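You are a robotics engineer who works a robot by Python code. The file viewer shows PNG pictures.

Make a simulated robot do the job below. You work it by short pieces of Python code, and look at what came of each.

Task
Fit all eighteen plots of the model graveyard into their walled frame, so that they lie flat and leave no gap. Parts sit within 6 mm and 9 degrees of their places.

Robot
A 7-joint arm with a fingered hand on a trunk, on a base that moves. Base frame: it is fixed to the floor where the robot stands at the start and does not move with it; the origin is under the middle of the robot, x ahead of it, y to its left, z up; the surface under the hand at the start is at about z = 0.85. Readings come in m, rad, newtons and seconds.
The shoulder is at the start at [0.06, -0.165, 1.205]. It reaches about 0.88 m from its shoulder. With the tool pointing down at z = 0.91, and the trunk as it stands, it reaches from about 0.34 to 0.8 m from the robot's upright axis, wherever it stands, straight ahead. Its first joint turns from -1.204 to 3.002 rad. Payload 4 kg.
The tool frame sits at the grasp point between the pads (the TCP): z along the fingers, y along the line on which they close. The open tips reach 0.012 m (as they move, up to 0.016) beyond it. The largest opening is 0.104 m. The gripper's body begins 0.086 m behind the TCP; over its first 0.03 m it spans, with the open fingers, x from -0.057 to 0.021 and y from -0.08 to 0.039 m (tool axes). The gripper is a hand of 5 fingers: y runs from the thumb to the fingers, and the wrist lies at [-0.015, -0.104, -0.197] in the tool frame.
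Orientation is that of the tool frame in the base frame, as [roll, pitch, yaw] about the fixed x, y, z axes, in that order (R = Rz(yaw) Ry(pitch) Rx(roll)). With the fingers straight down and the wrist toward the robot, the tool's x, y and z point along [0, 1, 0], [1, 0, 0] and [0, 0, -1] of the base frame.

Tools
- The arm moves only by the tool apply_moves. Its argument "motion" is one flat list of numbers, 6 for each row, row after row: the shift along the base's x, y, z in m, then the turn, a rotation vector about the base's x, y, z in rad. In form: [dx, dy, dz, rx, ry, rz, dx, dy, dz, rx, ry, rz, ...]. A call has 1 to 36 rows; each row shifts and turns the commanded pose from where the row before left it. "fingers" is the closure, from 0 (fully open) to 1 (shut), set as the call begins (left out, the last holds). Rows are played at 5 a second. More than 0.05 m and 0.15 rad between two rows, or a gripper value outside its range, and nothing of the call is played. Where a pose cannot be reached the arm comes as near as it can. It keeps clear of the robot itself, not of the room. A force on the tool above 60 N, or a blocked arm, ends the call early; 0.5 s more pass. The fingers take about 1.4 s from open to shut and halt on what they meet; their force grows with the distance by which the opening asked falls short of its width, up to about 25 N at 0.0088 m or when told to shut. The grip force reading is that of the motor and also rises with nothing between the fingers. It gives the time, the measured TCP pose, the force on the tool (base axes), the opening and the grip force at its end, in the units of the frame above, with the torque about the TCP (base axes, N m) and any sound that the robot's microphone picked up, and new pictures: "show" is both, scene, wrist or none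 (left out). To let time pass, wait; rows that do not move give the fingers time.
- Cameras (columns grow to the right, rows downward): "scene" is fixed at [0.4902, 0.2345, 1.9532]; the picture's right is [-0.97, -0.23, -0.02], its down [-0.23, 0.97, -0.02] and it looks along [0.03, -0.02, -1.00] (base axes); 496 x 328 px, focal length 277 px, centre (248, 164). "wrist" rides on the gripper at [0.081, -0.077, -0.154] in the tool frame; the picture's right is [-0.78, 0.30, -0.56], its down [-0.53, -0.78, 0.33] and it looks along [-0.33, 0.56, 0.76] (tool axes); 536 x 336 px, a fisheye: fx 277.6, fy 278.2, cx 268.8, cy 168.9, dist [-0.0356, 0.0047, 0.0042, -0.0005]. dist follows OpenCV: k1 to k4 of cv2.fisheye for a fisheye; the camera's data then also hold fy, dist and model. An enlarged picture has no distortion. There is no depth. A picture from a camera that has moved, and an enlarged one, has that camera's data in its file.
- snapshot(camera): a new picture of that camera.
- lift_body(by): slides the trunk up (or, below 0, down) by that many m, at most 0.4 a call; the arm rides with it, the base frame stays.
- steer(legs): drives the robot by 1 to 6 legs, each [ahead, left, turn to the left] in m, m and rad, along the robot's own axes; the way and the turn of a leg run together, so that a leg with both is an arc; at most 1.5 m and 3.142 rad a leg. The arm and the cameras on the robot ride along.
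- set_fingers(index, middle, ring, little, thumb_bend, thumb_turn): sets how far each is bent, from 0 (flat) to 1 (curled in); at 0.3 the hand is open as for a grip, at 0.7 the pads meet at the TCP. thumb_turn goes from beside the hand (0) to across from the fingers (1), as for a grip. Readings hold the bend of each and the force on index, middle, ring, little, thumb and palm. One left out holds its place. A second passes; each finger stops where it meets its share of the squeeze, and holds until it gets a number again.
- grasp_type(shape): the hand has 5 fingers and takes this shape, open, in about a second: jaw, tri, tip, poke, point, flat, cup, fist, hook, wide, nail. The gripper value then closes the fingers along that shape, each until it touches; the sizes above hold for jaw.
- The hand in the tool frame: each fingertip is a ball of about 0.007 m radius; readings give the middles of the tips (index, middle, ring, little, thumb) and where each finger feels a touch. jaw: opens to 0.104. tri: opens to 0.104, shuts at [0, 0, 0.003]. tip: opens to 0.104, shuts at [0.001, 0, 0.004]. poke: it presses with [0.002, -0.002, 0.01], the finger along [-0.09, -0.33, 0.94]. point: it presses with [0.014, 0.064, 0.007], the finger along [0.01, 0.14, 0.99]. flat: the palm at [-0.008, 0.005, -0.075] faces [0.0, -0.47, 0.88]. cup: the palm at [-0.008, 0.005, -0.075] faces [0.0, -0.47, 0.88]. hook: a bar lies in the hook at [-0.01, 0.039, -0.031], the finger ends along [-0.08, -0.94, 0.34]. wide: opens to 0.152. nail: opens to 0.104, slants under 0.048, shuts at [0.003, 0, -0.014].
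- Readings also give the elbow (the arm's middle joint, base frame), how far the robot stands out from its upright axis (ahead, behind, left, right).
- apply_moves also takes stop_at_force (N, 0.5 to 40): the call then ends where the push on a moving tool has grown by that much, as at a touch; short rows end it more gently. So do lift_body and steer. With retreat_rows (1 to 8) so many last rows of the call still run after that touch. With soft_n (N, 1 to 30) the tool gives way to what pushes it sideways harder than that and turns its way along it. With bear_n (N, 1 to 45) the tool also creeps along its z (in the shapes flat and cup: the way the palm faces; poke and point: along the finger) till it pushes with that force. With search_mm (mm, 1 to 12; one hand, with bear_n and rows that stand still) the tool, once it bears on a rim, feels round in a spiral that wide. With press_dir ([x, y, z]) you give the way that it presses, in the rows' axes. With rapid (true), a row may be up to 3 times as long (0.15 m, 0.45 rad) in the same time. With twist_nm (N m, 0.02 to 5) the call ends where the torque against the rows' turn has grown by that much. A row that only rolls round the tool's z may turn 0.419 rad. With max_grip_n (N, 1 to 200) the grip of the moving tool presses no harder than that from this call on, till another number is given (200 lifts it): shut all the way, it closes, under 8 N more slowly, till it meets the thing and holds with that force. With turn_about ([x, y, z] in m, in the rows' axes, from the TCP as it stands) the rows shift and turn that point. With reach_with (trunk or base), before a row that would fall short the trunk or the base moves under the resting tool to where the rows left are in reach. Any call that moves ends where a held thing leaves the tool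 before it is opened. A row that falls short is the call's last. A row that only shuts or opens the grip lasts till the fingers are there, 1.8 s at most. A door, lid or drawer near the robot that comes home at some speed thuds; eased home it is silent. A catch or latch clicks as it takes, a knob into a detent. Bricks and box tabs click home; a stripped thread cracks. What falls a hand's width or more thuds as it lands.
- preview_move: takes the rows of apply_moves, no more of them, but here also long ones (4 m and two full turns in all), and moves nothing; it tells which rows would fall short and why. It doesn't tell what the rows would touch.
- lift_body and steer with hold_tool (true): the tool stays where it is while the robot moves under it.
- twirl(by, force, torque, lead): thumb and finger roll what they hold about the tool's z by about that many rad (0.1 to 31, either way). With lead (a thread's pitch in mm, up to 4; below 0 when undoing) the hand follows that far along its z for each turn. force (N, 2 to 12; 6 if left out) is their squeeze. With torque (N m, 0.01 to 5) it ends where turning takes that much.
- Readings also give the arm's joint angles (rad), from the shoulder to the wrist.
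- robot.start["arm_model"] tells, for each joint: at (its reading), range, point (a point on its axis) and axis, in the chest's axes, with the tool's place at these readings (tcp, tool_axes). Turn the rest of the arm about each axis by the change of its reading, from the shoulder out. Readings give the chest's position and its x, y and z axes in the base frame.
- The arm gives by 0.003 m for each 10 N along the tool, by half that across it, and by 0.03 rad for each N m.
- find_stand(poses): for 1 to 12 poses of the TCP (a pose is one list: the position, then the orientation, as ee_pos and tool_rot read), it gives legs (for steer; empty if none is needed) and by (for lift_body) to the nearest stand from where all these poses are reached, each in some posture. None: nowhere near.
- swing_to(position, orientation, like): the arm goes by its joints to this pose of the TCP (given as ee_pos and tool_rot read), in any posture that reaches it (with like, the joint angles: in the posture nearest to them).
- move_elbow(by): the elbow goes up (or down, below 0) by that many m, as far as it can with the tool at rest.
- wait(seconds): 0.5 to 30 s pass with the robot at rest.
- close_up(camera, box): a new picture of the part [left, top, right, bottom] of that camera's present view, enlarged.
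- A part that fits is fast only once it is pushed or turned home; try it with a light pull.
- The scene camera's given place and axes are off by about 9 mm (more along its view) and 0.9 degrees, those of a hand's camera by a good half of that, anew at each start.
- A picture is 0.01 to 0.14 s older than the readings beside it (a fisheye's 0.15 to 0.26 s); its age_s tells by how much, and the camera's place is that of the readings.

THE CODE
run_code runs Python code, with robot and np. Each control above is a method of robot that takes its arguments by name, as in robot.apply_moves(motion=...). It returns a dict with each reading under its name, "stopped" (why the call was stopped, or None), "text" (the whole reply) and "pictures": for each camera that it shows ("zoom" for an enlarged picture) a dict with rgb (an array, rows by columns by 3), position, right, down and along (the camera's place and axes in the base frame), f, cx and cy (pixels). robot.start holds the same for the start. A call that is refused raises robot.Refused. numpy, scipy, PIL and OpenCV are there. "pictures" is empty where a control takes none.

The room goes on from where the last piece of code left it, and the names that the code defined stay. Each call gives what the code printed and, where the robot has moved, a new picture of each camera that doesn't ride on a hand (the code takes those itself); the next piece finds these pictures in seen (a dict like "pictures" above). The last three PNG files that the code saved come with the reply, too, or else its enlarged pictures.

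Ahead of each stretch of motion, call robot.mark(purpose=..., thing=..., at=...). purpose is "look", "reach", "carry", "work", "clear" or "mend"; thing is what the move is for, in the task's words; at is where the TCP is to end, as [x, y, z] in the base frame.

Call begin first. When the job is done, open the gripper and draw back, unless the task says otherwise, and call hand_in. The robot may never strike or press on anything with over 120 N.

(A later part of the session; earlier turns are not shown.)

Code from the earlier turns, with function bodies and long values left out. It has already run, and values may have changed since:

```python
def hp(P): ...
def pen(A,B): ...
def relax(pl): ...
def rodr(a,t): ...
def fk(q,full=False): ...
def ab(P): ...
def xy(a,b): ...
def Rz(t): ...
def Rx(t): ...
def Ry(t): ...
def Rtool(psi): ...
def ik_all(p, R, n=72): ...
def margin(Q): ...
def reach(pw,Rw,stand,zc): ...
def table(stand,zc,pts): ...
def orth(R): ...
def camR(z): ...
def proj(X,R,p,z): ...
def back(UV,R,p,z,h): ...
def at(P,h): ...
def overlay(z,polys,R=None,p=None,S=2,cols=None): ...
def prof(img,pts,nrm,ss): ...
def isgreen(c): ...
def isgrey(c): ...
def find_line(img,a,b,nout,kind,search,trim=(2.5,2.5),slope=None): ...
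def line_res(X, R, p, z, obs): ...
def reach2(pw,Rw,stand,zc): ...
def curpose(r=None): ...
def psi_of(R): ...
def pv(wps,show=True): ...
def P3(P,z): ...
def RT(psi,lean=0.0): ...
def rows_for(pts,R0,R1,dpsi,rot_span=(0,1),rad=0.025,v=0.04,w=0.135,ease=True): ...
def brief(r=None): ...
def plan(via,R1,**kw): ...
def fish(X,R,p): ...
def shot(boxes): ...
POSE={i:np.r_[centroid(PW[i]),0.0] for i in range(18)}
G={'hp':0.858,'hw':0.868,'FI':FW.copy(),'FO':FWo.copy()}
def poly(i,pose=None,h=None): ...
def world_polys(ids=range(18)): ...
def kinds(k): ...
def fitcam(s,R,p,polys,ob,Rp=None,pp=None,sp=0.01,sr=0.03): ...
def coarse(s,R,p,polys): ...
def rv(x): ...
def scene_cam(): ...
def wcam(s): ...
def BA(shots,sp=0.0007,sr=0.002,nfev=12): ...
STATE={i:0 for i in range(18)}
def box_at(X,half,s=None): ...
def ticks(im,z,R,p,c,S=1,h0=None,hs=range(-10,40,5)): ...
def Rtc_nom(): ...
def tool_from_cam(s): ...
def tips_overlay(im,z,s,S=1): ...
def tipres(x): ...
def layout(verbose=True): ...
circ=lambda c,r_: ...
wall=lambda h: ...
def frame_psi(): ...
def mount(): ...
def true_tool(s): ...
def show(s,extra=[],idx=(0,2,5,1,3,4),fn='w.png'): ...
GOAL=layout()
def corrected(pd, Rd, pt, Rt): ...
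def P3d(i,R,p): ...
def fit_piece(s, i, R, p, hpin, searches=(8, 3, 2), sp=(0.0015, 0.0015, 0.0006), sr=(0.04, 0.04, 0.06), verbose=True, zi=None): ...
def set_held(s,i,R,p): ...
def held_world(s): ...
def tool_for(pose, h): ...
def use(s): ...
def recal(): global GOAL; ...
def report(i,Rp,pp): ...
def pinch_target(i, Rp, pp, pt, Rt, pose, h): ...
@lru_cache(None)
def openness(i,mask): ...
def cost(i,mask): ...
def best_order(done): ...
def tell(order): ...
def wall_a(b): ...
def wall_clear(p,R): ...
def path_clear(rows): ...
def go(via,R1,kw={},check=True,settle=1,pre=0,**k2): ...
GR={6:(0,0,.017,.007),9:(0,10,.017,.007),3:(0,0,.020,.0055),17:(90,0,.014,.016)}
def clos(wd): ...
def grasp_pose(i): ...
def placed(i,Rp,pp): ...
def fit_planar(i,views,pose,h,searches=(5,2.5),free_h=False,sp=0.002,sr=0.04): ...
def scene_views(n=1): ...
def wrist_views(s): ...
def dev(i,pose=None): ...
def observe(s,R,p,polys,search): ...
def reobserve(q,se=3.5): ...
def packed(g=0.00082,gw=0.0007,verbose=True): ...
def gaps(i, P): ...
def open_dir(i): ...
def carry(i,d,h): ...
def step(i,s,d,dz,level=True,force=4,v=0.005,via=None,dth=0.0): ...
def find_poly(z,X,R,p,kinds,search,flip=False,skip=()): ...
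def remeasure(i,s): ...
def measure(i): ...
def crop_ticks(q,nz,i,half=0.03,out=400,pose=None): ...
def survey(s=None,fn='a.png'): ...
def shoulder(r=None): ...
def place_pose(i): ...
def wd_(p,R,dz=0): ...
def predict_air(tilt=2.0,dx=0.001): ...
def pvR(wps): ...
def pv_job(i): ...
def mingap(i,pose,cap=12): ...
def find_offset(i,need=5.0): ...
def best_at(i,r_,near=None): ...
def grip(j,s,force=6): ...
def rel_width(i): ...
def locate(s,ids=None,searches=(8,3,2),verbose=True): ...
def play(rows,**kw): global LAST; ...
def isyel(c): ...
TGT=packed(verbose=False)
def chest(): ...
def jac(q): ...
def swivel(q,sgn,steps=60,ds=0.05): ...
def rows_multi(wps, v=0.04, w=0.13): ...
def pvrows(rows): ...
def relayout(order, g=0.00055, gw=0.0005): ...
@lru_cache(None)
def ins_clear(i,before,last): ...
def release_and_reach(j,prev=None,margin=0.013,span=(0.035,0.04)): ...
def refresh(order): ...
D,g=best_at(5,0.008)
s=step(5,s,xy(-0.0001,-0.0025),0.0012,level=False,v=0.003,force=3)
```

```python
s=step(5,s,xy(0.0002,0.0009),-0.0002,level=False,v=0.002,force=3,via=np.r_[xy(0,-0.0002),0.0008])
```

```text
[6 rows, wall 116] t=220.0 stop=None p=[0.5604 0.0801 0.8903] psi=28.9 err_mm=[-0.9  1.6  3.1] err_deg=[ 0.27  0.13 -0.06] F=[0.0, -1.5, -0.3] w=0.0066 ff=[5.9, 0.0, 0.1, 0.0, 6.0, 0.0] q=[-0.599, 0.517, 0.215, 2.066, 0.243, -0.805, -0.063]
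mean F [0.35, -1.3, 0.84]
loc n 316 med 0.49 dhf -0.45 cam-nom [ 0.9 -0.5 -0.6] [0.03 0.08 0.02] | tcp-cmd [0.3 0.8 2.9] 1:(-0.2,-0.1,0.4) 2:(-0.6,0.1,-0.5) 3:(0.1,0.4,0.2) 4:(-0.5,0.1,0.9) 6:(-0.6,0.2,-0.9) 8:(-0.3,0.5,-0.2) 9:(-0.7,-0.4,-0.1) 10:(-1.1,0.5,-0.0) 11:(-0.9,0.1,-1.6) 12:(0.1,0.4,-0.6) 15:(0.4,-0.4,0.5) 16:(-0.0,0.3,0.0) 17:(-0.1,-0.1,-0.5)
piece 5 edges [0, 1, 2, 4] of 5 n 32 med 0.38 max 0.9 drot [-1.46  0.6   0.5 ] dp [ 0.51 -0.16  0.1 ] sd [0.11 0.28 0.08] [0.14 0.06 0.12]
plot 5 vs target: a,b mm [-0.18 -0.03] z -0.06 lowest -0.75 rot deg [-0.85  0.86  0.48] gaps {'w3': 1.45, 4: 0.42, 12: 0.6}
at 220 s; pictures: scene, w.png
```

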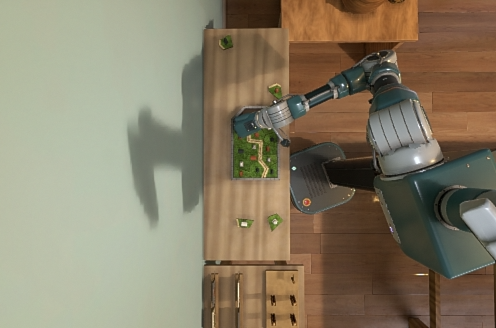

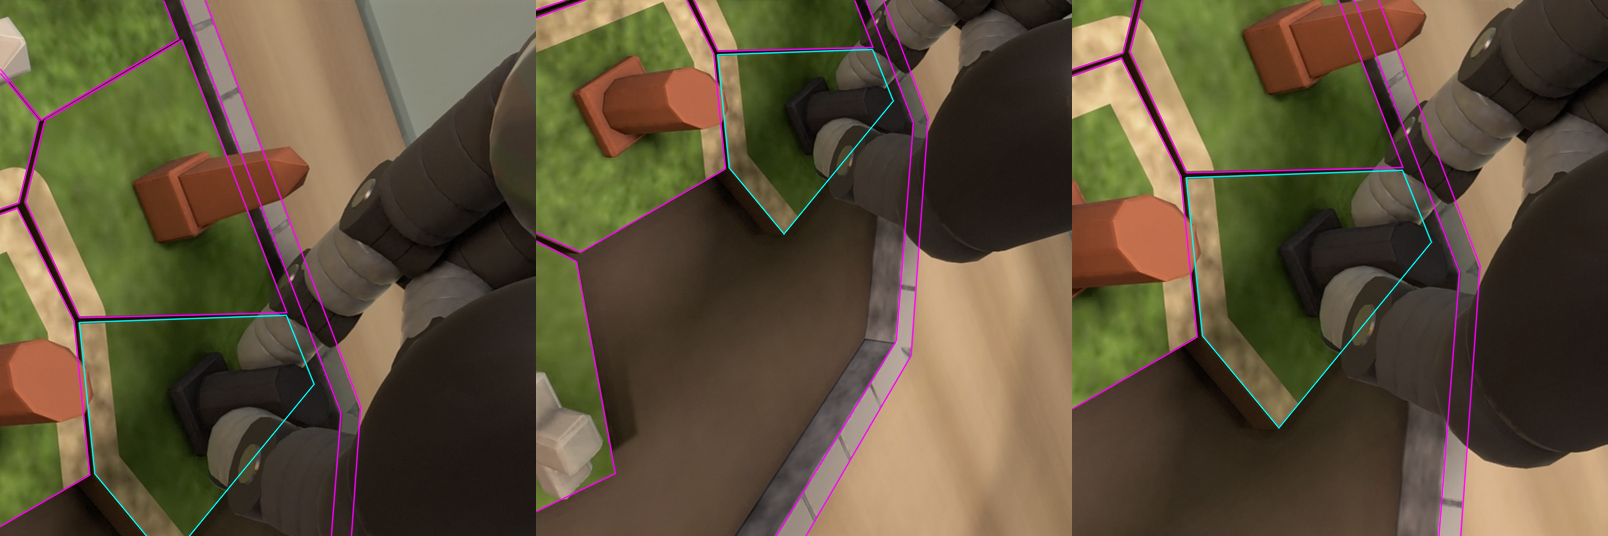

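```python
placed(5,s['Rp'],s['pp'])
GR[14]=(15,0,.015,.012);print(pv_job(14))
s=release_and_reach(14,5);show(s,idx=(6,3,4));survey()
```

```text
7 rows: every row is in reach
released at 0.025
[16 rows, wall 116] t=225.1 stop=None p=[0.36   0.4092 0.8761] psi=-31.1 err_mm=[-0.3  1.4  1.7] err_deg=[0.14 0.05 0.03] F=[-0.6, 0.1, 0.3] w=0.0254 ff=[0.0, 0.1, 0.0, 0.0, 0.0, 0.1] q=[0.003, -0.017, -0.864, 1.756, -0.67, -1.84, 1.597]
loc n 52 med 0.3 dhf 0.0 cam-nom [1.1 0.5 0.6] [ 0.13 -0.   -0.07] | tcp-cmd [1.5 3.1 3.1] 1:(-0.2,-0.1,0.4) 2:(-0.6,0.1,-0.5) 3:(0.1,0.4,0.2) 4:(-0.5,0.1,0.9) 6:(-0.6,0.2,-0.9) 8:(-0.3,0.5,-0.2) 9:(-0.7,-0.4,-0.1) 10:(-1.1,0.5,-0.0) 11:(-0.9,0.1,-1.6) 12:(0.1,0.4,-0.6) 15:(0.4,-0.4,0.5) 16:(-0.0,0.3,0.0) 17:(-0.1,-0.1,-0.5)
grasp error in tool axes mm [ 1.96  0.33 -0.11]
survey vs target 1:(-0.1,0.3,1.1)? 2:(-0.1,0.8,-0.3)? 3:(0.2,1.0,0.3) 4:(-0.1,0.6,0.5) 5:(0.8,-0.0,1.3) 6:(-0.5,1.1,-1.0) 8:(-0.1,0.8,-0.2) 9:(-1.0,-0.6,-0.5) 10:(-1.1,0.9,-0.1) 11:(-0.7,0.2,-0.8) 12:(1.1,0.8,-0.2) 15:(0.6,0.1,0.1) 16:(0.3,0.9,0.3) 17:(0.8,0.3,0.3)
at 225 s; pictures: scene, w.png, a.png
```

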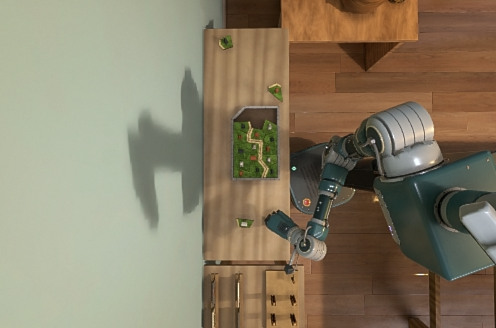

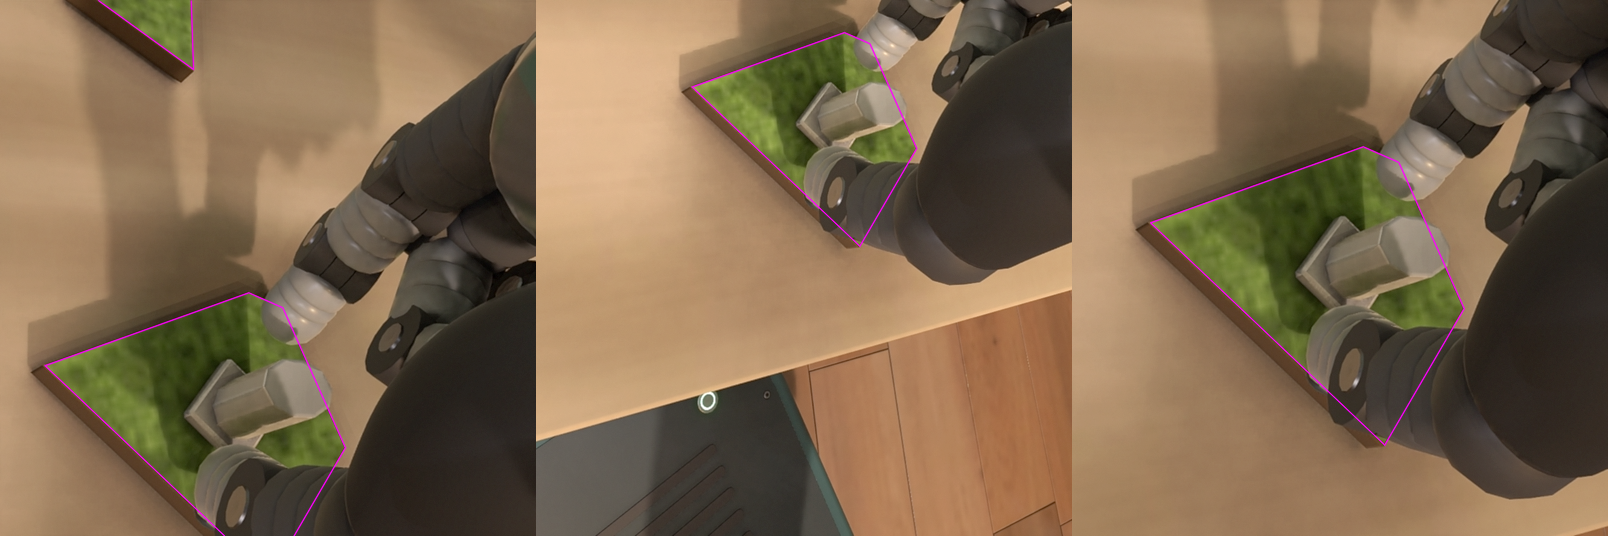

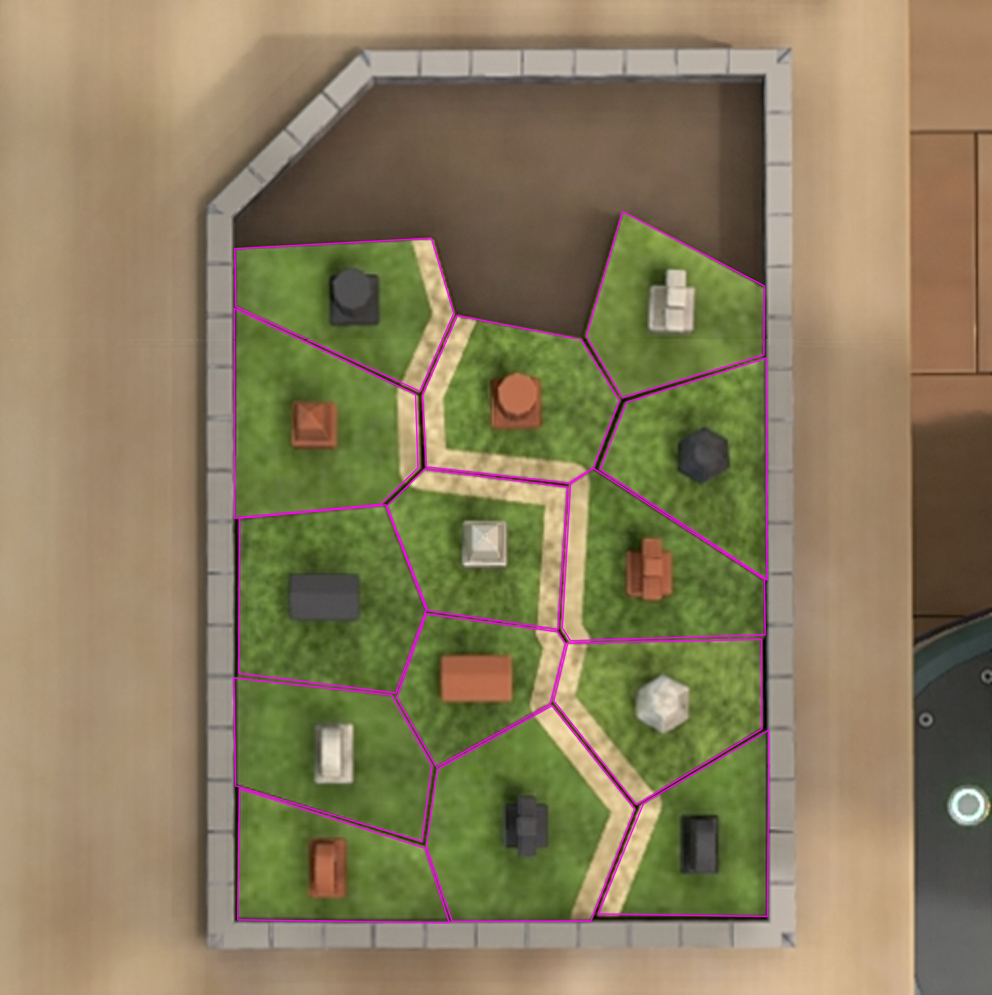

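```python
from scipy.optimize import minimize
s['use']=True
refresh([14,0,13,7]);locate(s,[k for k in range(18) if STATE[k]==0])
def roomiest(i,lim=0.004,limth=2.0):
    def f(x):
        pose=TGT[i]+np.r_[x[:2]/1000,np.radians(x[2])];P=poly(i,pose)[:,:2];n,c=hp(G['FI'])
        g=list((c-(P@n.T).max(0))*1000)+[-pen(P,poly(j)[:,:2])*1000 for j in range(18) if j!=i and STATE[j]==1]
        return np.log(np.exp(-np.array(g)*6).sum())/6+10*max(0,np.hypot(*x[:2])-lim*1000)+10*max(0,abs(x[2])-limth)
    o=min((minimize(f,x0,method='Nelder-Mead',options=dict(initial_simplex=np.vstack([x0,x0+np.eye(3)*0.7]),xatol=0.01,fatol=0.002)) for x0 in (np.zeros(3),np.array([1,-1,0.5]))),key=lambda o:o.fun)
    d=o.x[:2]/1000;print('roomiest',np.round(ab(d)*1000,2),round(o.x[2],2),gaps(i,poly(i,TGT[i]+np.r_[d,np.radians(o.x[2])])[:,:2]));return d,o.x[2]
s=grip(14,s,force=5)
print(gaps(14,poly(14,TGT[14])[:,:2]));D,dth=roomiest(14)
```

```text
it 4 med 0.32910168377469945 rms 0.6083646954243118
x  [  0.771   13.7691  -2.4595   5.2196  -1.7905 -10.1255  -2.0906  11.0066   4.5629  -0.1378   2.5154  -9.335  858.8394 873.7787]
sd [0.9058 1.1234 0.917  1.2574 1.0649 1.1429 0.7663 0.5906 0.8206 0.3649 0.3245 0.5973 0.6832 0.6845]
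[[ 1.23  0.74 -1.49 -0.2   0.1   0.17]
 [-0.46  0.13 -0.45  1.12  0.4   0.38]
 [ 0.28  0.02 -0.82 -0.98  0.42  0.46]
 [ 0.09  1.3   0.98  0.29  0.   -0.57]
 [ 0.99  0.54 -0.92 -1.39 -0.89 -1.42]
 [-1.06  0.42  0.04  0.13  0.99  0.9 ]
 [-0.2   0.22 -1.78 -0.55  0.37 -0.66]
 [ 0.55  0.1  -0.25 -1.08 -0.34 -0.55]
 [ 0.38 -0.22  1.61 -0.45 -0.36 -0.04]
 [ 1.03 -0.6  -1.06 -0.58 -0.8  -1.32]
 [-0.86  0.06  1.21  0.28 -0.61  0.14]
 [ 0.1  -1.5   0.23  1.28  0.64 -0.03]
 [ 0.7  -0.09  1.11  0.84 -0.4   0.01]
 [ 0.15 -0.89 -0.22  0.39  0.22  0.61]
 [-2.8  -0.4   0.72 -1.59 -0.57 -0.64]
 [-1.21  0.7   1.41  0.26 -0.92  1.12]
 [ 0.94  0.37  0.33  0.07  0.94  0.67]
 [ 0.86 -0.72 -0.08  0.65  0.36 -0.06]
 [ 1.83 -0.22 -1.11  0.91  0.47  0.52]]
gaps mm [1.0086 1.2764] rms 0.0656810560129915 max 0.18581188130377316
14:(-0.1,0.3,-0.4) 0:(-0.1,1.6,0.1) 13:(-0.6,0.6,0.1) 7:(-0.4,0.6,0.6)
[0.1256 0.2707 0.1711 0.2252 0.0638] [134.89    90.0482  89.846   90.017  135.1989]
loc n 52 med 0.24 dhf 0.0 cam-nom [0.9 0.5 0.6] [ 0.1  -0.   -0.07] | tcp-cmd [1.3 3.  3.1] 
t=227.1 stop=None p=[0.359  0.4067 0.8754] psi=-31.1 err_mm=[-0.4  0.7  1. ] err_deg=[ 0.12 -0.    0.09] F=[0.0, -0.3, 1.1] w=0.0103 ff=[4.0, 0.0, 0.0, 0.0, 4.0, 0.1] q=[-0.002, -0.014, -0.866, 1.761, -0.672, -1.84, 1.597]
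[0.0015, 0.0102, 0.0044] [-0.0007, -0.0133, 0.0028] [[0.0021, 0.0057, 0.0038], None, None, None, [0.0024, -0.0073, 0.0027]]
loc n 18 med 0.26 dhf 0.0 cam-nom [ 1.6 -0.3  0.1] [-0.   -0.05  0.02] | tcp-cmd [1.8 2.4 2. ] 
grasp error mm [-0.41  0.59  1.04]
piece 14 edges [1, 2, 3, 4] of 5 n 34 med 0.34 max 1.1 drot [0.23 1.05 1.49] dp [0.67 0.57 0.04] sd [0.22 0.17 0.07] [0.11 0.13 0.37]
{'w0': 1.54, 'w1': 1.0, 11: 1.56}
roomiest [ 0.39 -0.17] 0.38 {'w0': 1.46, 'w1': 1.57, 11: 1.44}
at 227 s; pictures: scene, g.png
```

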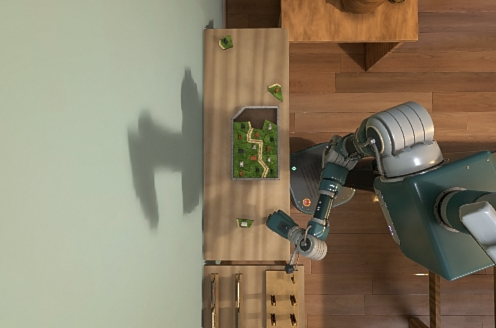

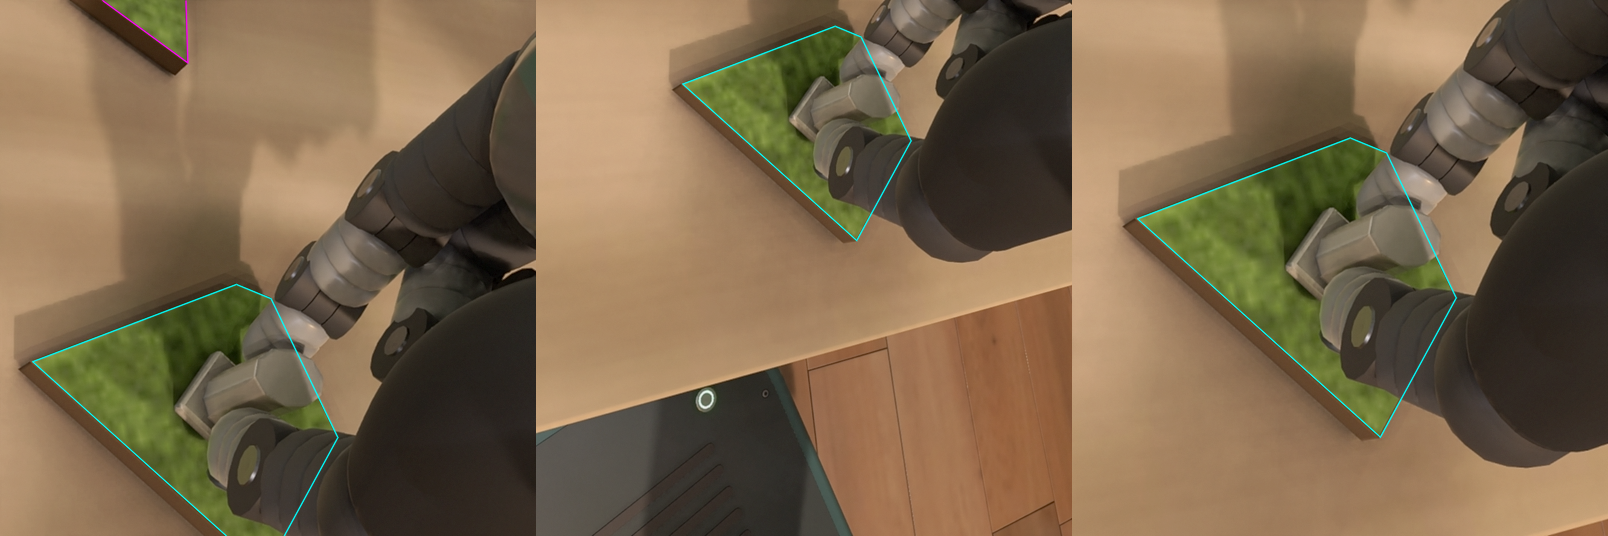

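```python
import inspect
print(STATE, D, dth)
brief()
```

```text
{0: 0, 1: 1, 2: 1, 3: 1, 4: 1, 5: 1, 6: 1, 7: 0, 8: 1, 9: 1, 10: 1, 11: 1, 12: 1, 13: 0, 14: -1, 15: 1, 16: 1, 17: 1} [ 0.0004 -0.0001] 0.3765159530034128
t=227.1 stop=None p=[0.359  0.4067 0.8754] psi=-31.1 err_mm=[-0.4  0.7  1. ] err_deg=[ 0.12 -0.    0.09] F=[0.0, -0.3, 1.1] w=0.0103 ff=[4.0, 0.0, 0.0, 0.0, 4.0, 0.1] q=[-0.002, -0.014, -0.866, 1.761, -0.672, -1.84, 1.597]
at 227 s; pictures: none, as the robot has not moved
```

```python
predict_air(1.0,0.0)
s=carry(14,D,G['hw']+0.012)
```

```text
planned gap 1.3668304969210037
[16 rows, wall 222] t=231.0 stop=None p=[0.4658 0.0081 0.9014] psi=13.0 err_mm=[ 0.6 -0.3  1.1] err_deg=[0.13 0.15 0.02] F=[0.8, -0.5, -1.0] w=0.0104 ff=[4.3, 0.1, 0.0, 0.1, 4.4, 0.0] q=[-0.82, 1.724, -0.637, 2.169, -0.78, -0.841, 2.442]
loc n 310 med 0.55 dhf 0.04 cam-nom [-0.9  1.2  0.5] [ 0.1  -0.03  0.05] | tcp-cmd [0.5 1.1 2.8] 1:(0.1,0.1,0.2) 2:(-0.1,0.4,-0.4) 3:(0.2,0.8,0.2) 4:(-0.3,0.4,0.9) 5:(0.2,0.9,-0.0) 6:(-0.1,0.8,-0.9) 8:(-0.0,0.8,-0.3) 9:(-0.5,-0.5,-0.1) 10:(-0.8,0.8,-0.0) 11:(-0.7,0.4,-1.5) 12:(0.4,0.8,-0.4) 15:(0.6,0.0,0.5) 16:(0.3,0.7,0.2) 17:(0.4,0.3,-0.3)
piece 14 edges [1, 2, 3, 4] of 5 n 30 med 0.2 max 0.9 drot [-0.34 -0.    2.35] dp [ 0.56  0.03 -0.22] sd [0.17 0.38 0.08] [0.29 0.05 0.62]
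plot 14 vs target: a,b mm [ 0.73 -0.45] z 14.36 lowest 14.28 rot deg [-0.18  0.05  2.47] gaps {'w0': 0.48, 'w1': 0.63, 11: 0.81}
at 231 s; pictures: scene, w.png
```

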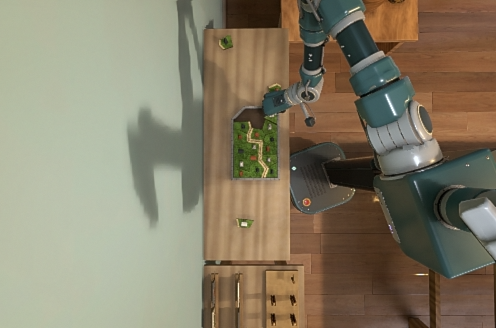

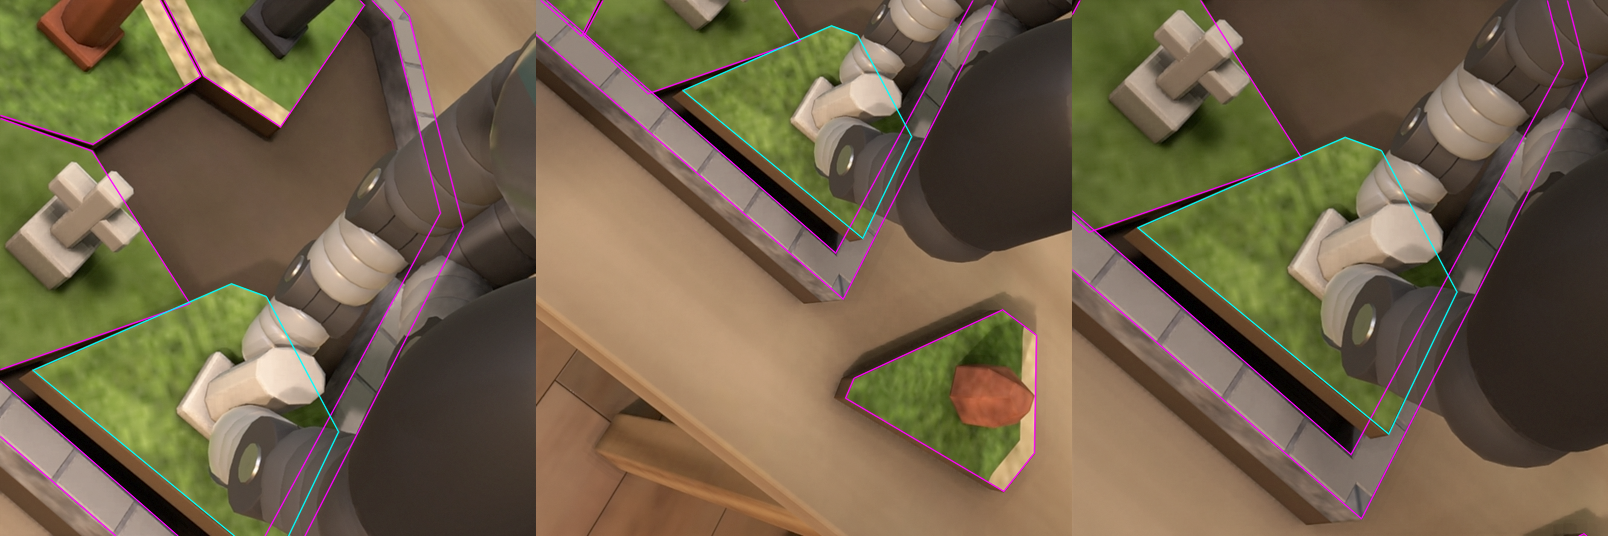

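```python
s=step(14,s,D,0.0115,level=False,force=3,dth=dth)
```

```text
[4 rows, wall 222] t=231.9 stop=None p=[0.4644 0.0098 0.8997] psi=11.1 err_mm=[-0.4  1.3  2.2] err_deg=[0.21 0.25 0.22] F=[0.4, -0.1, 0.2] w=0.0104 ff=[4.3, 0.0, 0.1, 0.1, 4.4, 0.1] q=[-0.817, 1.702, -0.627, 2.171, -0.744, -0.85, 2.421]
mean F [0.41, -0.21, -0.05]
loc n 302 med 0.57 dhf -0.04 cam-nom [0.8 0.3 0.3] [ 0.11 -0.01 -0.01] | tcp-cmd [0.8 1.9 2.6] 1:(0.2,0.2,0.1) 2:(-0.0,0.5,-0.3) 3:(0.3,0.8,0.2) 4:(-0.3,0.5,1.0) 5:(0.2,0.9,-0.1) 6:(0.1,0.7,-0.8) 8:(0.0,0.8,-0.3) 9:(-0.4,-0.4,-0.0) 10:(-0.7,0.8,-0.0) 11:(-0.6,0.5,-1.4) 12:(0.5,0.8,-0.4) 15:(0.6,0.1,0.5) 16:(0.4,0.8,0.1) 17:(0.4,0.4,-0.4)
piece 14 edges [1, 2, 3, 4] of 5 n 34 med 0.24 max 1.0 drot [ 0.28 -0.07  0.12] dp [ 0.18 -0.15 -0.33] sd [0.14 0.37 0.08] [0.27 0.05 0.59]
plot 14 vs target: a,b mm [0.99 0.4 ] z 10.99 lowest 10.85 rot deg [0.18 0.18 0.64] gaps {'w0': 1.96, 'w1': 2.01, 11: 0.61}
at 232 s; pictures: scene, w.png
```

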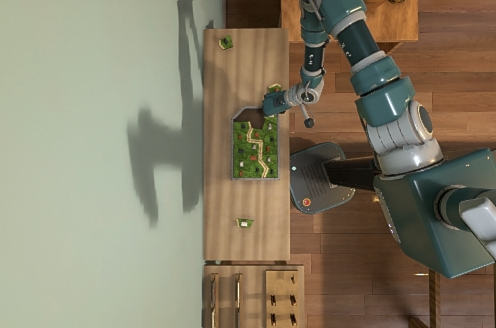

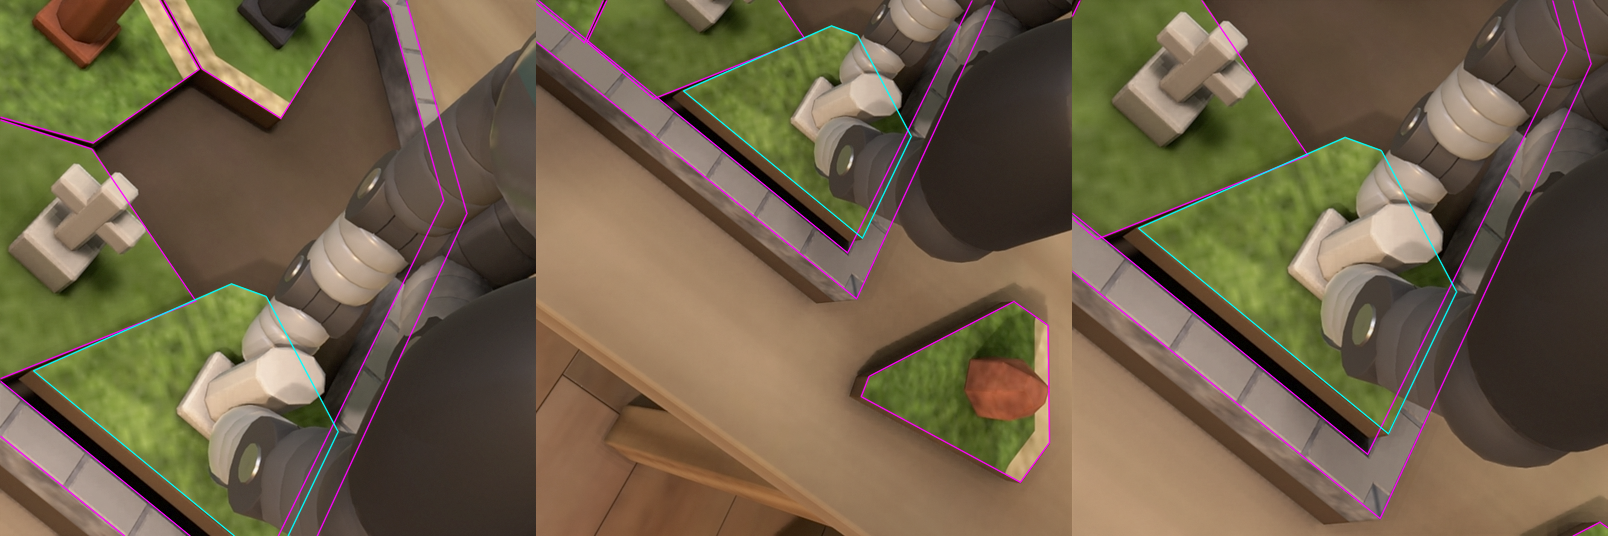

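```python
s=step(14,s,D,0.0008,level=False,force=3,dth=0.2)
```

```text
[6 rows, wall 222] t=233.3 stop=None p=[0.4636 0.0091 0.8905] psi=10.6 err_mm=[-0.6  1.3  3.2] err_deg=[ 0.29 -0.22  0.2 ] F=[-0.1, 0.5, -0.2] w=0.0104 ff=[4.2, 0.0, 0.0, 0.0, 4.4, 0.0] q=[-0.815, 1.646, -0.614, 2.145, -0.749, -0.838, 2.386]
mean F [0.19, 0.11, -0.4]
loc n 288 med 0.52 dhf -0.0 cam-nom [ 1.1  0.5 -1.2] [ 0.07 -0.07  0.04] | tcp-cmd [0.3 1.8 2.9] 1:(0.2,0.1,0.1) 2:(-0.0,0.4,-0.4) 3:(0.4,0.8,0.1) 4:(-0.4,0.4,0.9) 5:(0.1,0.9,-0.1) 6:(0.2,0.7,-0.7) 8:(0.0,0.8,-0.3) 9:(-0.3,-0.4,-0.0) 10:(-0.7,0.8,-0.1) 11:(-0.7,0.4,-1.6) 12:(0.4,0.7,-0.4) 15:(0.7,0.1,0.5) 16:(0.4,0.7,0.1) 17:(0.5,0.4,-0.5)
piece 14 edges [0, 2, 3, 4] of 5 n 28 med 0.17 max 0.8 drot [-0.39 -0.16 -0.02] dp [-0.1   0.26 -0.03] sd [0.18 0.5  0.07] [0.68 0.13 0.51]
plot 14 vs target: a,b mm [-0.02  0.1 ] z 1.07 lowest 0.86 rot deg [-0.02 -0.4   0.17] gaps {'w0': 1.68, 'w1': 1.07, 11: 1.19}
at 233 s; pictures: scene, w.png
```

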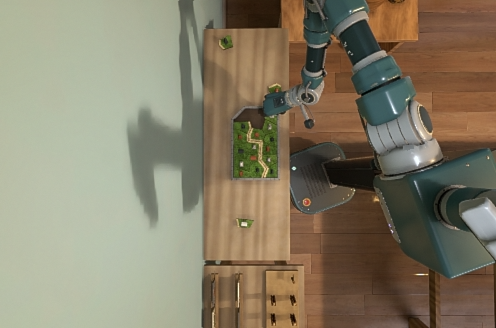

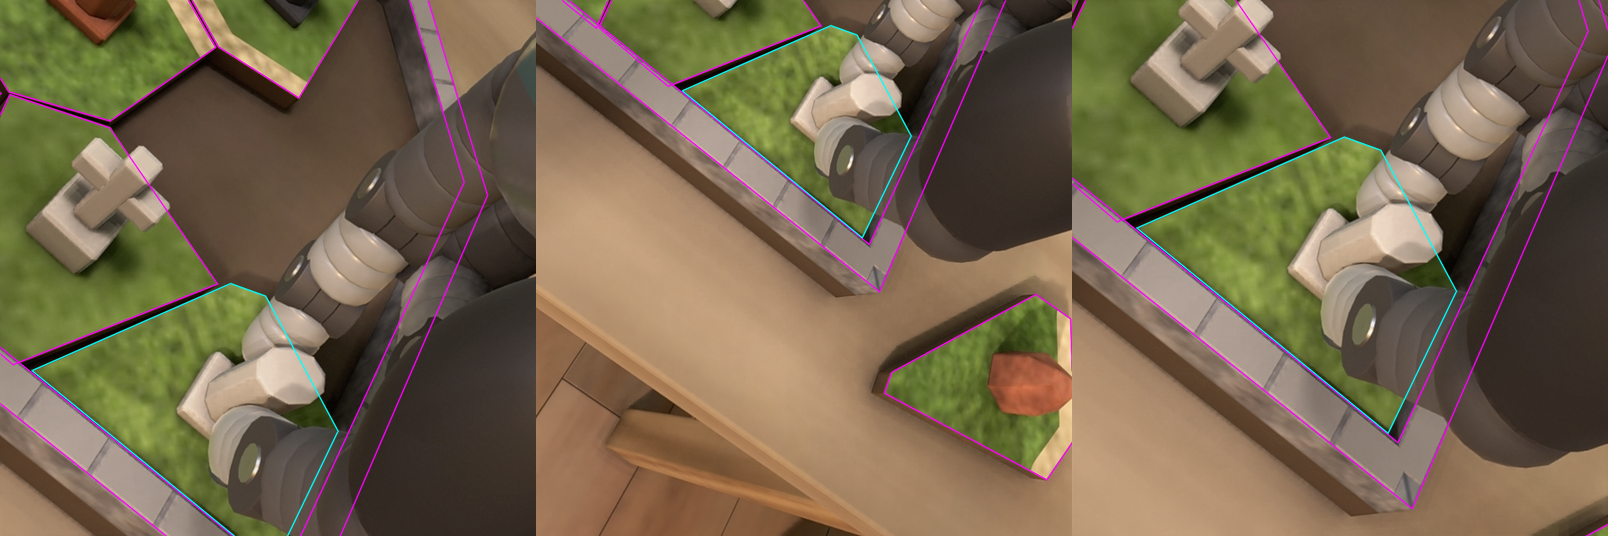

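```python
s=step(14,s,xy(-0.0009,-0.0014),-0.0003,level=False,v=0.003,force=3,dth=0.1)
```

```text
[5 rows, wall 223] t=234.5 stop=None p=[0.4637 0.0071 0.8888] psi=10.6 err_mm=[-0.1  0.9  2.9] err_deg=[ 0.29 -0.22  0.27] F=[1.3, -0.2, -0.1] w=0.0104 ff=[4.1, 0.0, 0.1, 0.0, 4.3, 0.0] q=[-0.817, 1.648, -0.62, 2.14, -0.757, -0.838, 2.396]
mean F [0.04, 0.43, 0.12]
loc n 284 med 0.56 dhf -0.03 cam-nom [0.3 0.1 0.4] [ 0.2 -0.   0. ] | tcp-cmd [0.8 1.6 3.6] 1:(0.2,0.2,0.1) 2:(0.0,0.4,-0.4) 3:(0.4,0.8,0.2) 4:(-0.3,0.4,0.9) 5:(0.2,0.9,-0.1) 6:(0.3,0.7,-0.7) 8:(0.1,0.8,-0.3) 9:(-0.2,-0.3,-0.1) 10:(-0.6,0.8,-0.1) 11:(-0.6,0.4,-1.6) 12:(0.5,0.7,-0.4) 15:(0.8,0.1,0.5) 16:(0.5,0.7,0.1) 17:(0.5,0.3,-0.5)
piece 14 edges [2, 3, 4] of 5 n 26 med 0.14 max 0.9 drot [1.16 0.04 0.3 ] dp [-0.14 -0.02 -0.01] sd [0.25 1.06 0.09] [0.69 0.14 0.66]
plot 14 vs target: a,b mm [-0.51 -1.49] z 0.39 lowest -0.3 rot deg [ 1.13 -0.35  0.45] gaps {'w0': 0.14, 'w1': 0.62, 11: 2.79}
at 235 s; pictures: scene, w.png
```

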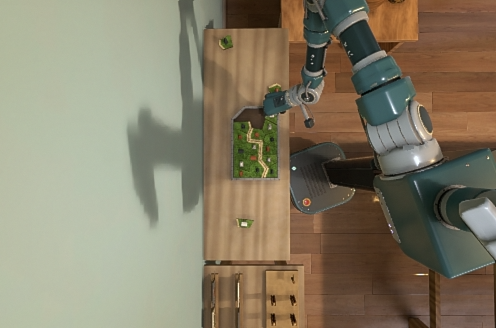

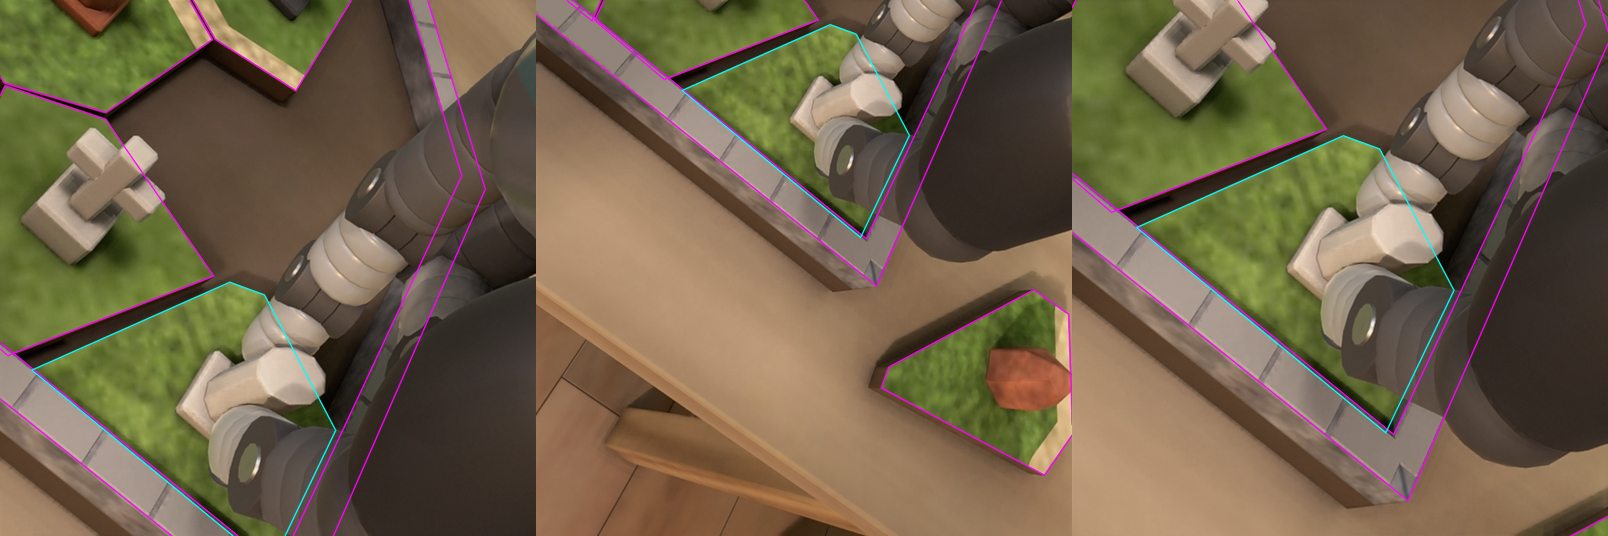

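```python
placed(14,s['Rp'],s['pp']);print(dev(14))
print({k:GR[k] for k in (0,13,7)})
pv_job(0)
```

```text
14:(-0.6,-1.1,0.1)
{0: (0, 0, 0.02, 0.01), 13: (0, 0, 0.0105, 0.0225), 7: (0, 10, 0.0105, 0.017)}
at 235 s; pictures: scene
```

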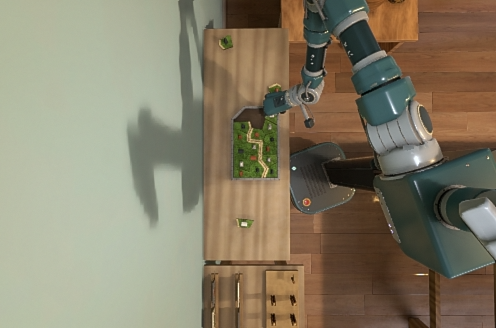

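```python
print(pv_job(0))
for lean in (0,8,15):
    GR[0]=(0,lean,0.02,0.010)
    pg,Rg=grasp_pose(0);print(lean,np.round(ab(pg),3),psi_of(Rg),pv_job(0),wall_clear(pg,Rg))
GR[0]=(0,0,0.02,0.010)
print(ab(POSE[0][:2]),np.degrees(POSE[0][2]-GOAL[0][2]))
```

```text
6 rows: every row is in reach
0 [ 0.633 -0.389] 28.57317706474086 6 rows: every row is in reach 0.039169232976199564
8 [ 0.632 -0.388] 28.57317706474086 6 rows: every row is in reach 0.042124201986668885
15 [ 0.632 -0.388] 28.57317706474086 6 rows: every row is in reach 0.04468668405646348
[ 0.6316 -0.3889] 28.806807784950315
at 235 s; pictures: scene
```

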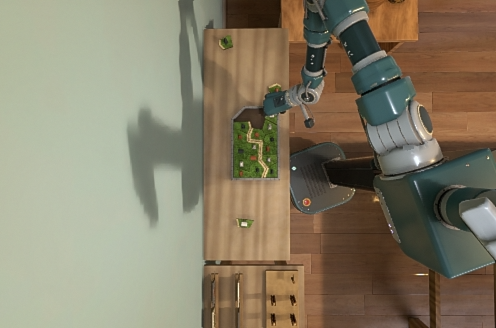

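```python
s=release_and_reach(0,14);show(s,idx=(6,3,4));survey()
```

```text
released at 0.0194
[15 rows, wall 40] t=243.2 stop=None p=[ 0.7021 -0.2338  0.8833] psi=28.5 err_mm=[-1.8  1.8  3.9] err_deg=[-0.1   0.03 -0.07] F=[0.7, -0.5, 0.2] w=0.0216 ff=[0.1, 0.0, 0.0, 0.0, 0.0, 0.0] q=[0.827, 1.304, -2.318, 0.59, 0.717, 0.916, 1.115]
loc n 42 med 0.2 dhf 0.0 cam-nom [ 1.4  0.1 -1.1] [-0.01 -0.04  0.03] | tcp-cmd [-0.5  2.   3.5] 1:(0.2,0.2,0.1) 2:(0.0,0.4,-0.4) 3:(0.4,0.8,0.2) 4:(-0.3,0.4,0.9) 5:(0.2,0.9,-0.1) 6:(0.3,0.7,-0.7) 8:(0.1,0.8,-0.3) 9:(-0.2,-0.3,-0.1) 10:(-0.6,0.8,-0.1) 11:(-0.6,0.4,-1.6) 12:(0.5,0.7,-0.4) 15:(0.8,0.1,0.5) 16:(0.5,0.7,0.1) 17:(0.5,0.3,-0.5)
grasp error in tool axes mm [ 1.22 -0.35 -0.54]
survey vs target 1:(-0.1,0.3,1.1)? 2:(-0.1,0.8,-0.3)? 3:(0.2,1.0,0.3) 4:(-0.1,0.6,0.5) 5:(0.5,0.8,0.4) 6:(-0.5,1.1,-1.0) 8:(-0.1,0.8,-0.2) 9:(-1.0,-0.6,-0.5) 10:(-1.1,0.9,-0.1) 11:(-0.7,0.2,-0.9) 12:(1.1,0.8,-0.2) 14:(-0.6,-1.8,-0.5) 15:(0.5,0.1,0.0) 16:(0.3,0.9,0.3) 17:(0.8,0.3,0.3)
at 243 s; pictures: scene, w.png, a.png
```

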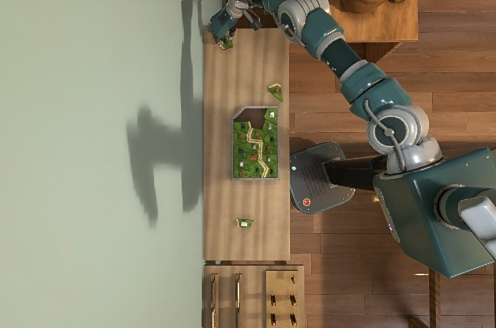

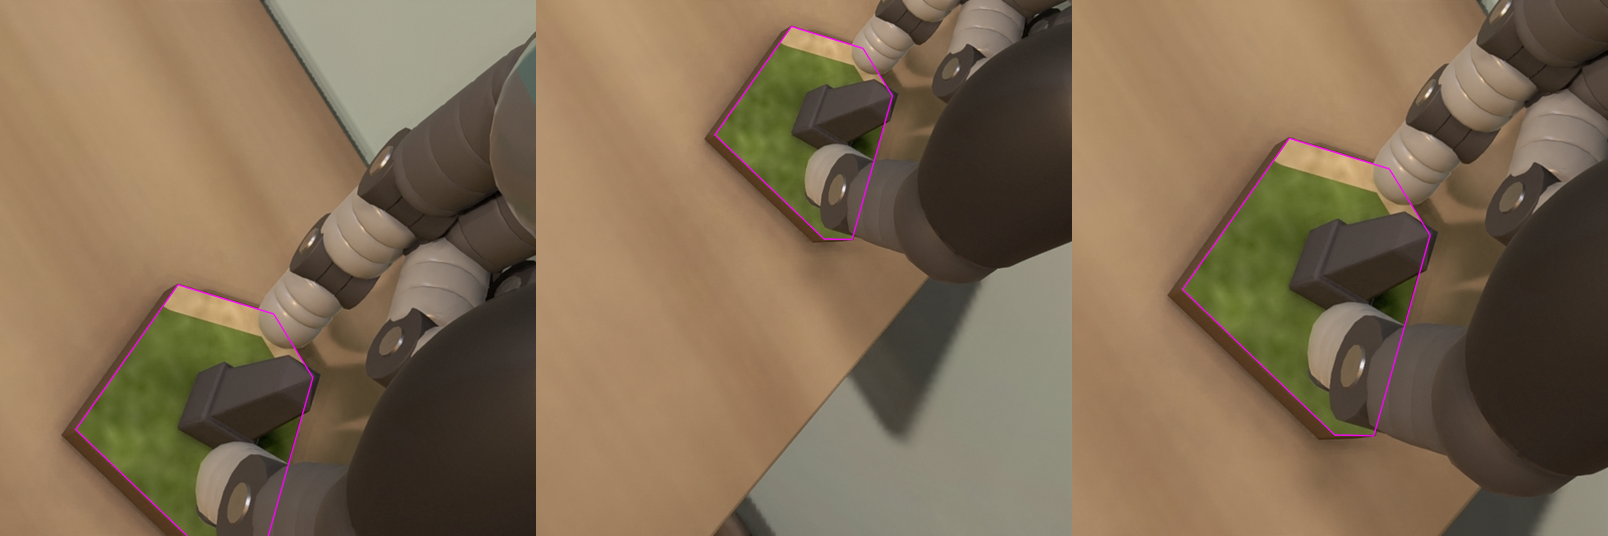

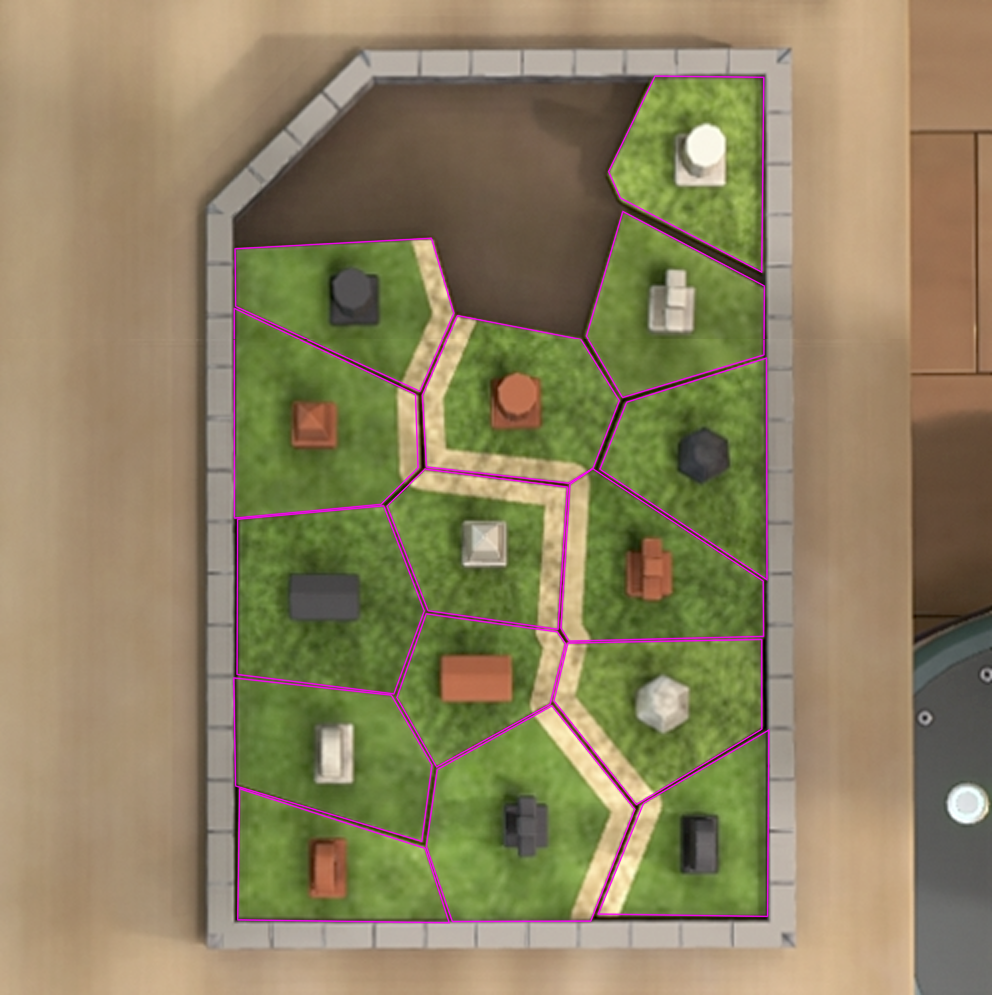

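```python
s['use']=True
refresh([0,13,7])
locate(s,[k for k in range(18) if STATE[k]==0])
s=grip(0,s,5)
for i in (0,13,7): print(i,np.round([ab(p[:2])*1000 for p in poly(i,TGT[i])],1).tolist(),gaps(i,poly(i,TGT[i])[:,:2]))
print(np.round([ab(p[:2])*1000 for p in G['FI']],1).tolist())
D,g=find_offset(0,5.0);print(None if D is None else ab(D),g)
for r in (0.006,0.01,0.014,0.018,0.022):
    u,g=best_at(0,r);print(r,np.round(ab(u),4),g)
```

```text
it 4 med 0.3168981364334465 rms 0.6047564375319806
x  [  0.7145  13.6635  -2.76     5.0934  -1.7248 -10.2036  -2.2679  11.1286   4.7713  -0.1367   2.4591  -9.2937 858.9059 873.8446]
sd [0.9017 1.1116 0.8809 1.2447 1.0609 1.1097 0.7501 0.5785 0.7984 0.3636 0.3195 0.5933 0.6807 0.6822]
[[ 1.19  0.72 -1.52 -0.37  0.16  0.21]
 [-0.46  0.17 -0.46  1.01  0.38  0.42]
 [ 0.25  0.02 -0.83 -1.05  0.44  0.52]
 [ 0.12  1.28  0.98  0.24 -0.02 -0.53]
 [ 0.93  0.55 -0.93 -1.37 -0.95 -1.36]
 [-1.04  0.44  0.03 -0.03  0.99  0.96]
 [-0.1   0.21 -1.79 -0.47  0.38 -0.6 ]
 [ 0.54  0.08 -0.26 -1.03 -0.4  -0.51]
 [ 0.4  -0.17  1.61 -0.59 -0.41  0.02]
 [ 1.04 -0.57 -1.06 -0.75 -0.8  -1.26]
 [-0.94  0.1   1.21  0.23 -0.66  0.2 ]
 [ 0.07 -1.5   0.23  1.3   0.57  0.02]
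 [ 0.71 -0.09  1.1   0.83 -0.4   0.07]
 [ 0.17 -0.89 -0.23  0.22  0.26  0.67]
 [-2.78 -0.38  0.72 -1.58 -0.57 -0.59]
 [-1.21  0.73  1.41  0.23 -0.89  1.17]
 [ 0.93  0.4   0.33  0.04  0.98  0.72]
 [ 0.85 -0.66 -0.08  0.55  0.31 -0.  ]
 [ 1.89 -0.2  -1.08  0.95  0.49  0.58]
 [-0.13 -0.5  -0.03  1.16  0.14 -0.93]]
gaps mm [1.0076 1.2759] rms 0.06202663063251735 max 0.18669146940776016
0:(-0.1,1.5,-0.1) 13:(-0.2,0.6,-0.0) 7:(-0.2,0.7,0.5)
[0.1255 0.2706 0.1711 0.2251 0.0638] [134.889   90.048   89.8457  90.0184 135.1989]
loc n 42 med 0.13 dhf 0.0 cam-nom [ 1.2  0.1 -0.9] [-0.   -0.02 -0.  ] | tcp-cmd [-0.7  1.9  3.7] 
t=245.4 stop=None p=[ 0.703  -0.2361  0.8835] psi=28.5 err_mm=[-2.1  0.2  4.7] err_deg=[-0.1   0.03 -0.07] F=[1.0, 0.2, 0.7] w=0.0039 ff=[5.4, 0.1, 0.1, 0.0, 5.2, 0.0] q=[0.806, 1.292, -2.316, 0.56, 0.731, 0.932, 1.124]
[0.0012, 0.0065, 0.0048] [0.0002, -0.0132, 0.0023] [[0.0011, 0.002, 0.0057], None, None, None, [0.0003, -0.007, 0.0024]]
loc n 2 med 0.01 dhf 0.0 cam-nom [ 0.1 -0.1 -0.1] [-0. -0. -0.] | tcp-cmd [-1.5  2.4  2.7] 
grasp error mm [ 0.86 -0.33  0.92]
piece 0 edges [0, 1, 2, 3, 5] of 6 n 32 med 0.31 max 1.0 drot [-0.3   0.25  1.69] dp [-1.36 -0.71 -1.71] sd [0.11 0.23 0.08] [0.06 0.04 0.15]
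0 [[483.9, -89.5], [480.2, -81.4], [491.4, -41.0], [531.0, -49.0], [537.8, -73.4], [529.0, -88.3]] {4: 1.4, 5: 1.75, 11: 1.36, 14: 2.66}
13 [[539.1, -122.5], [469.6, -122.0], [483.9, -91.7], [529.0, -90.1]] {'w0': 1.7, 14: 0.28}
7 [[529.8, -89.7], [538.4, -75.1], [601.7, -72.1], [601.5, -77.7], [557.3, -122.4], [540.5, -122.5]] {'w0': 1.69, 'w3': 1.41, 'w4': 1.8, 5: 2.4}
[[558.0, -124.2], [432.5, -123.9], [433.0, 146.8], [604.1, 146.0], [603.1, -79.2]]
[ 0.0087 -0.0287] 5.079233421750387
0.006 [ 0.0017 -0.0057] 1.697771917609725
0.01 [ 0.0029 -0.0096] 1.4510269405107468
0.014 [ 0.0041 -0.0134] 1.6255982218823517
0.018 [ 0.0043 -0.0175] 2.531742799362746
0.022 [ 0.0041 -0.0216] 3.8540444127779794
at 245 s; pictures: scene, g.png
```

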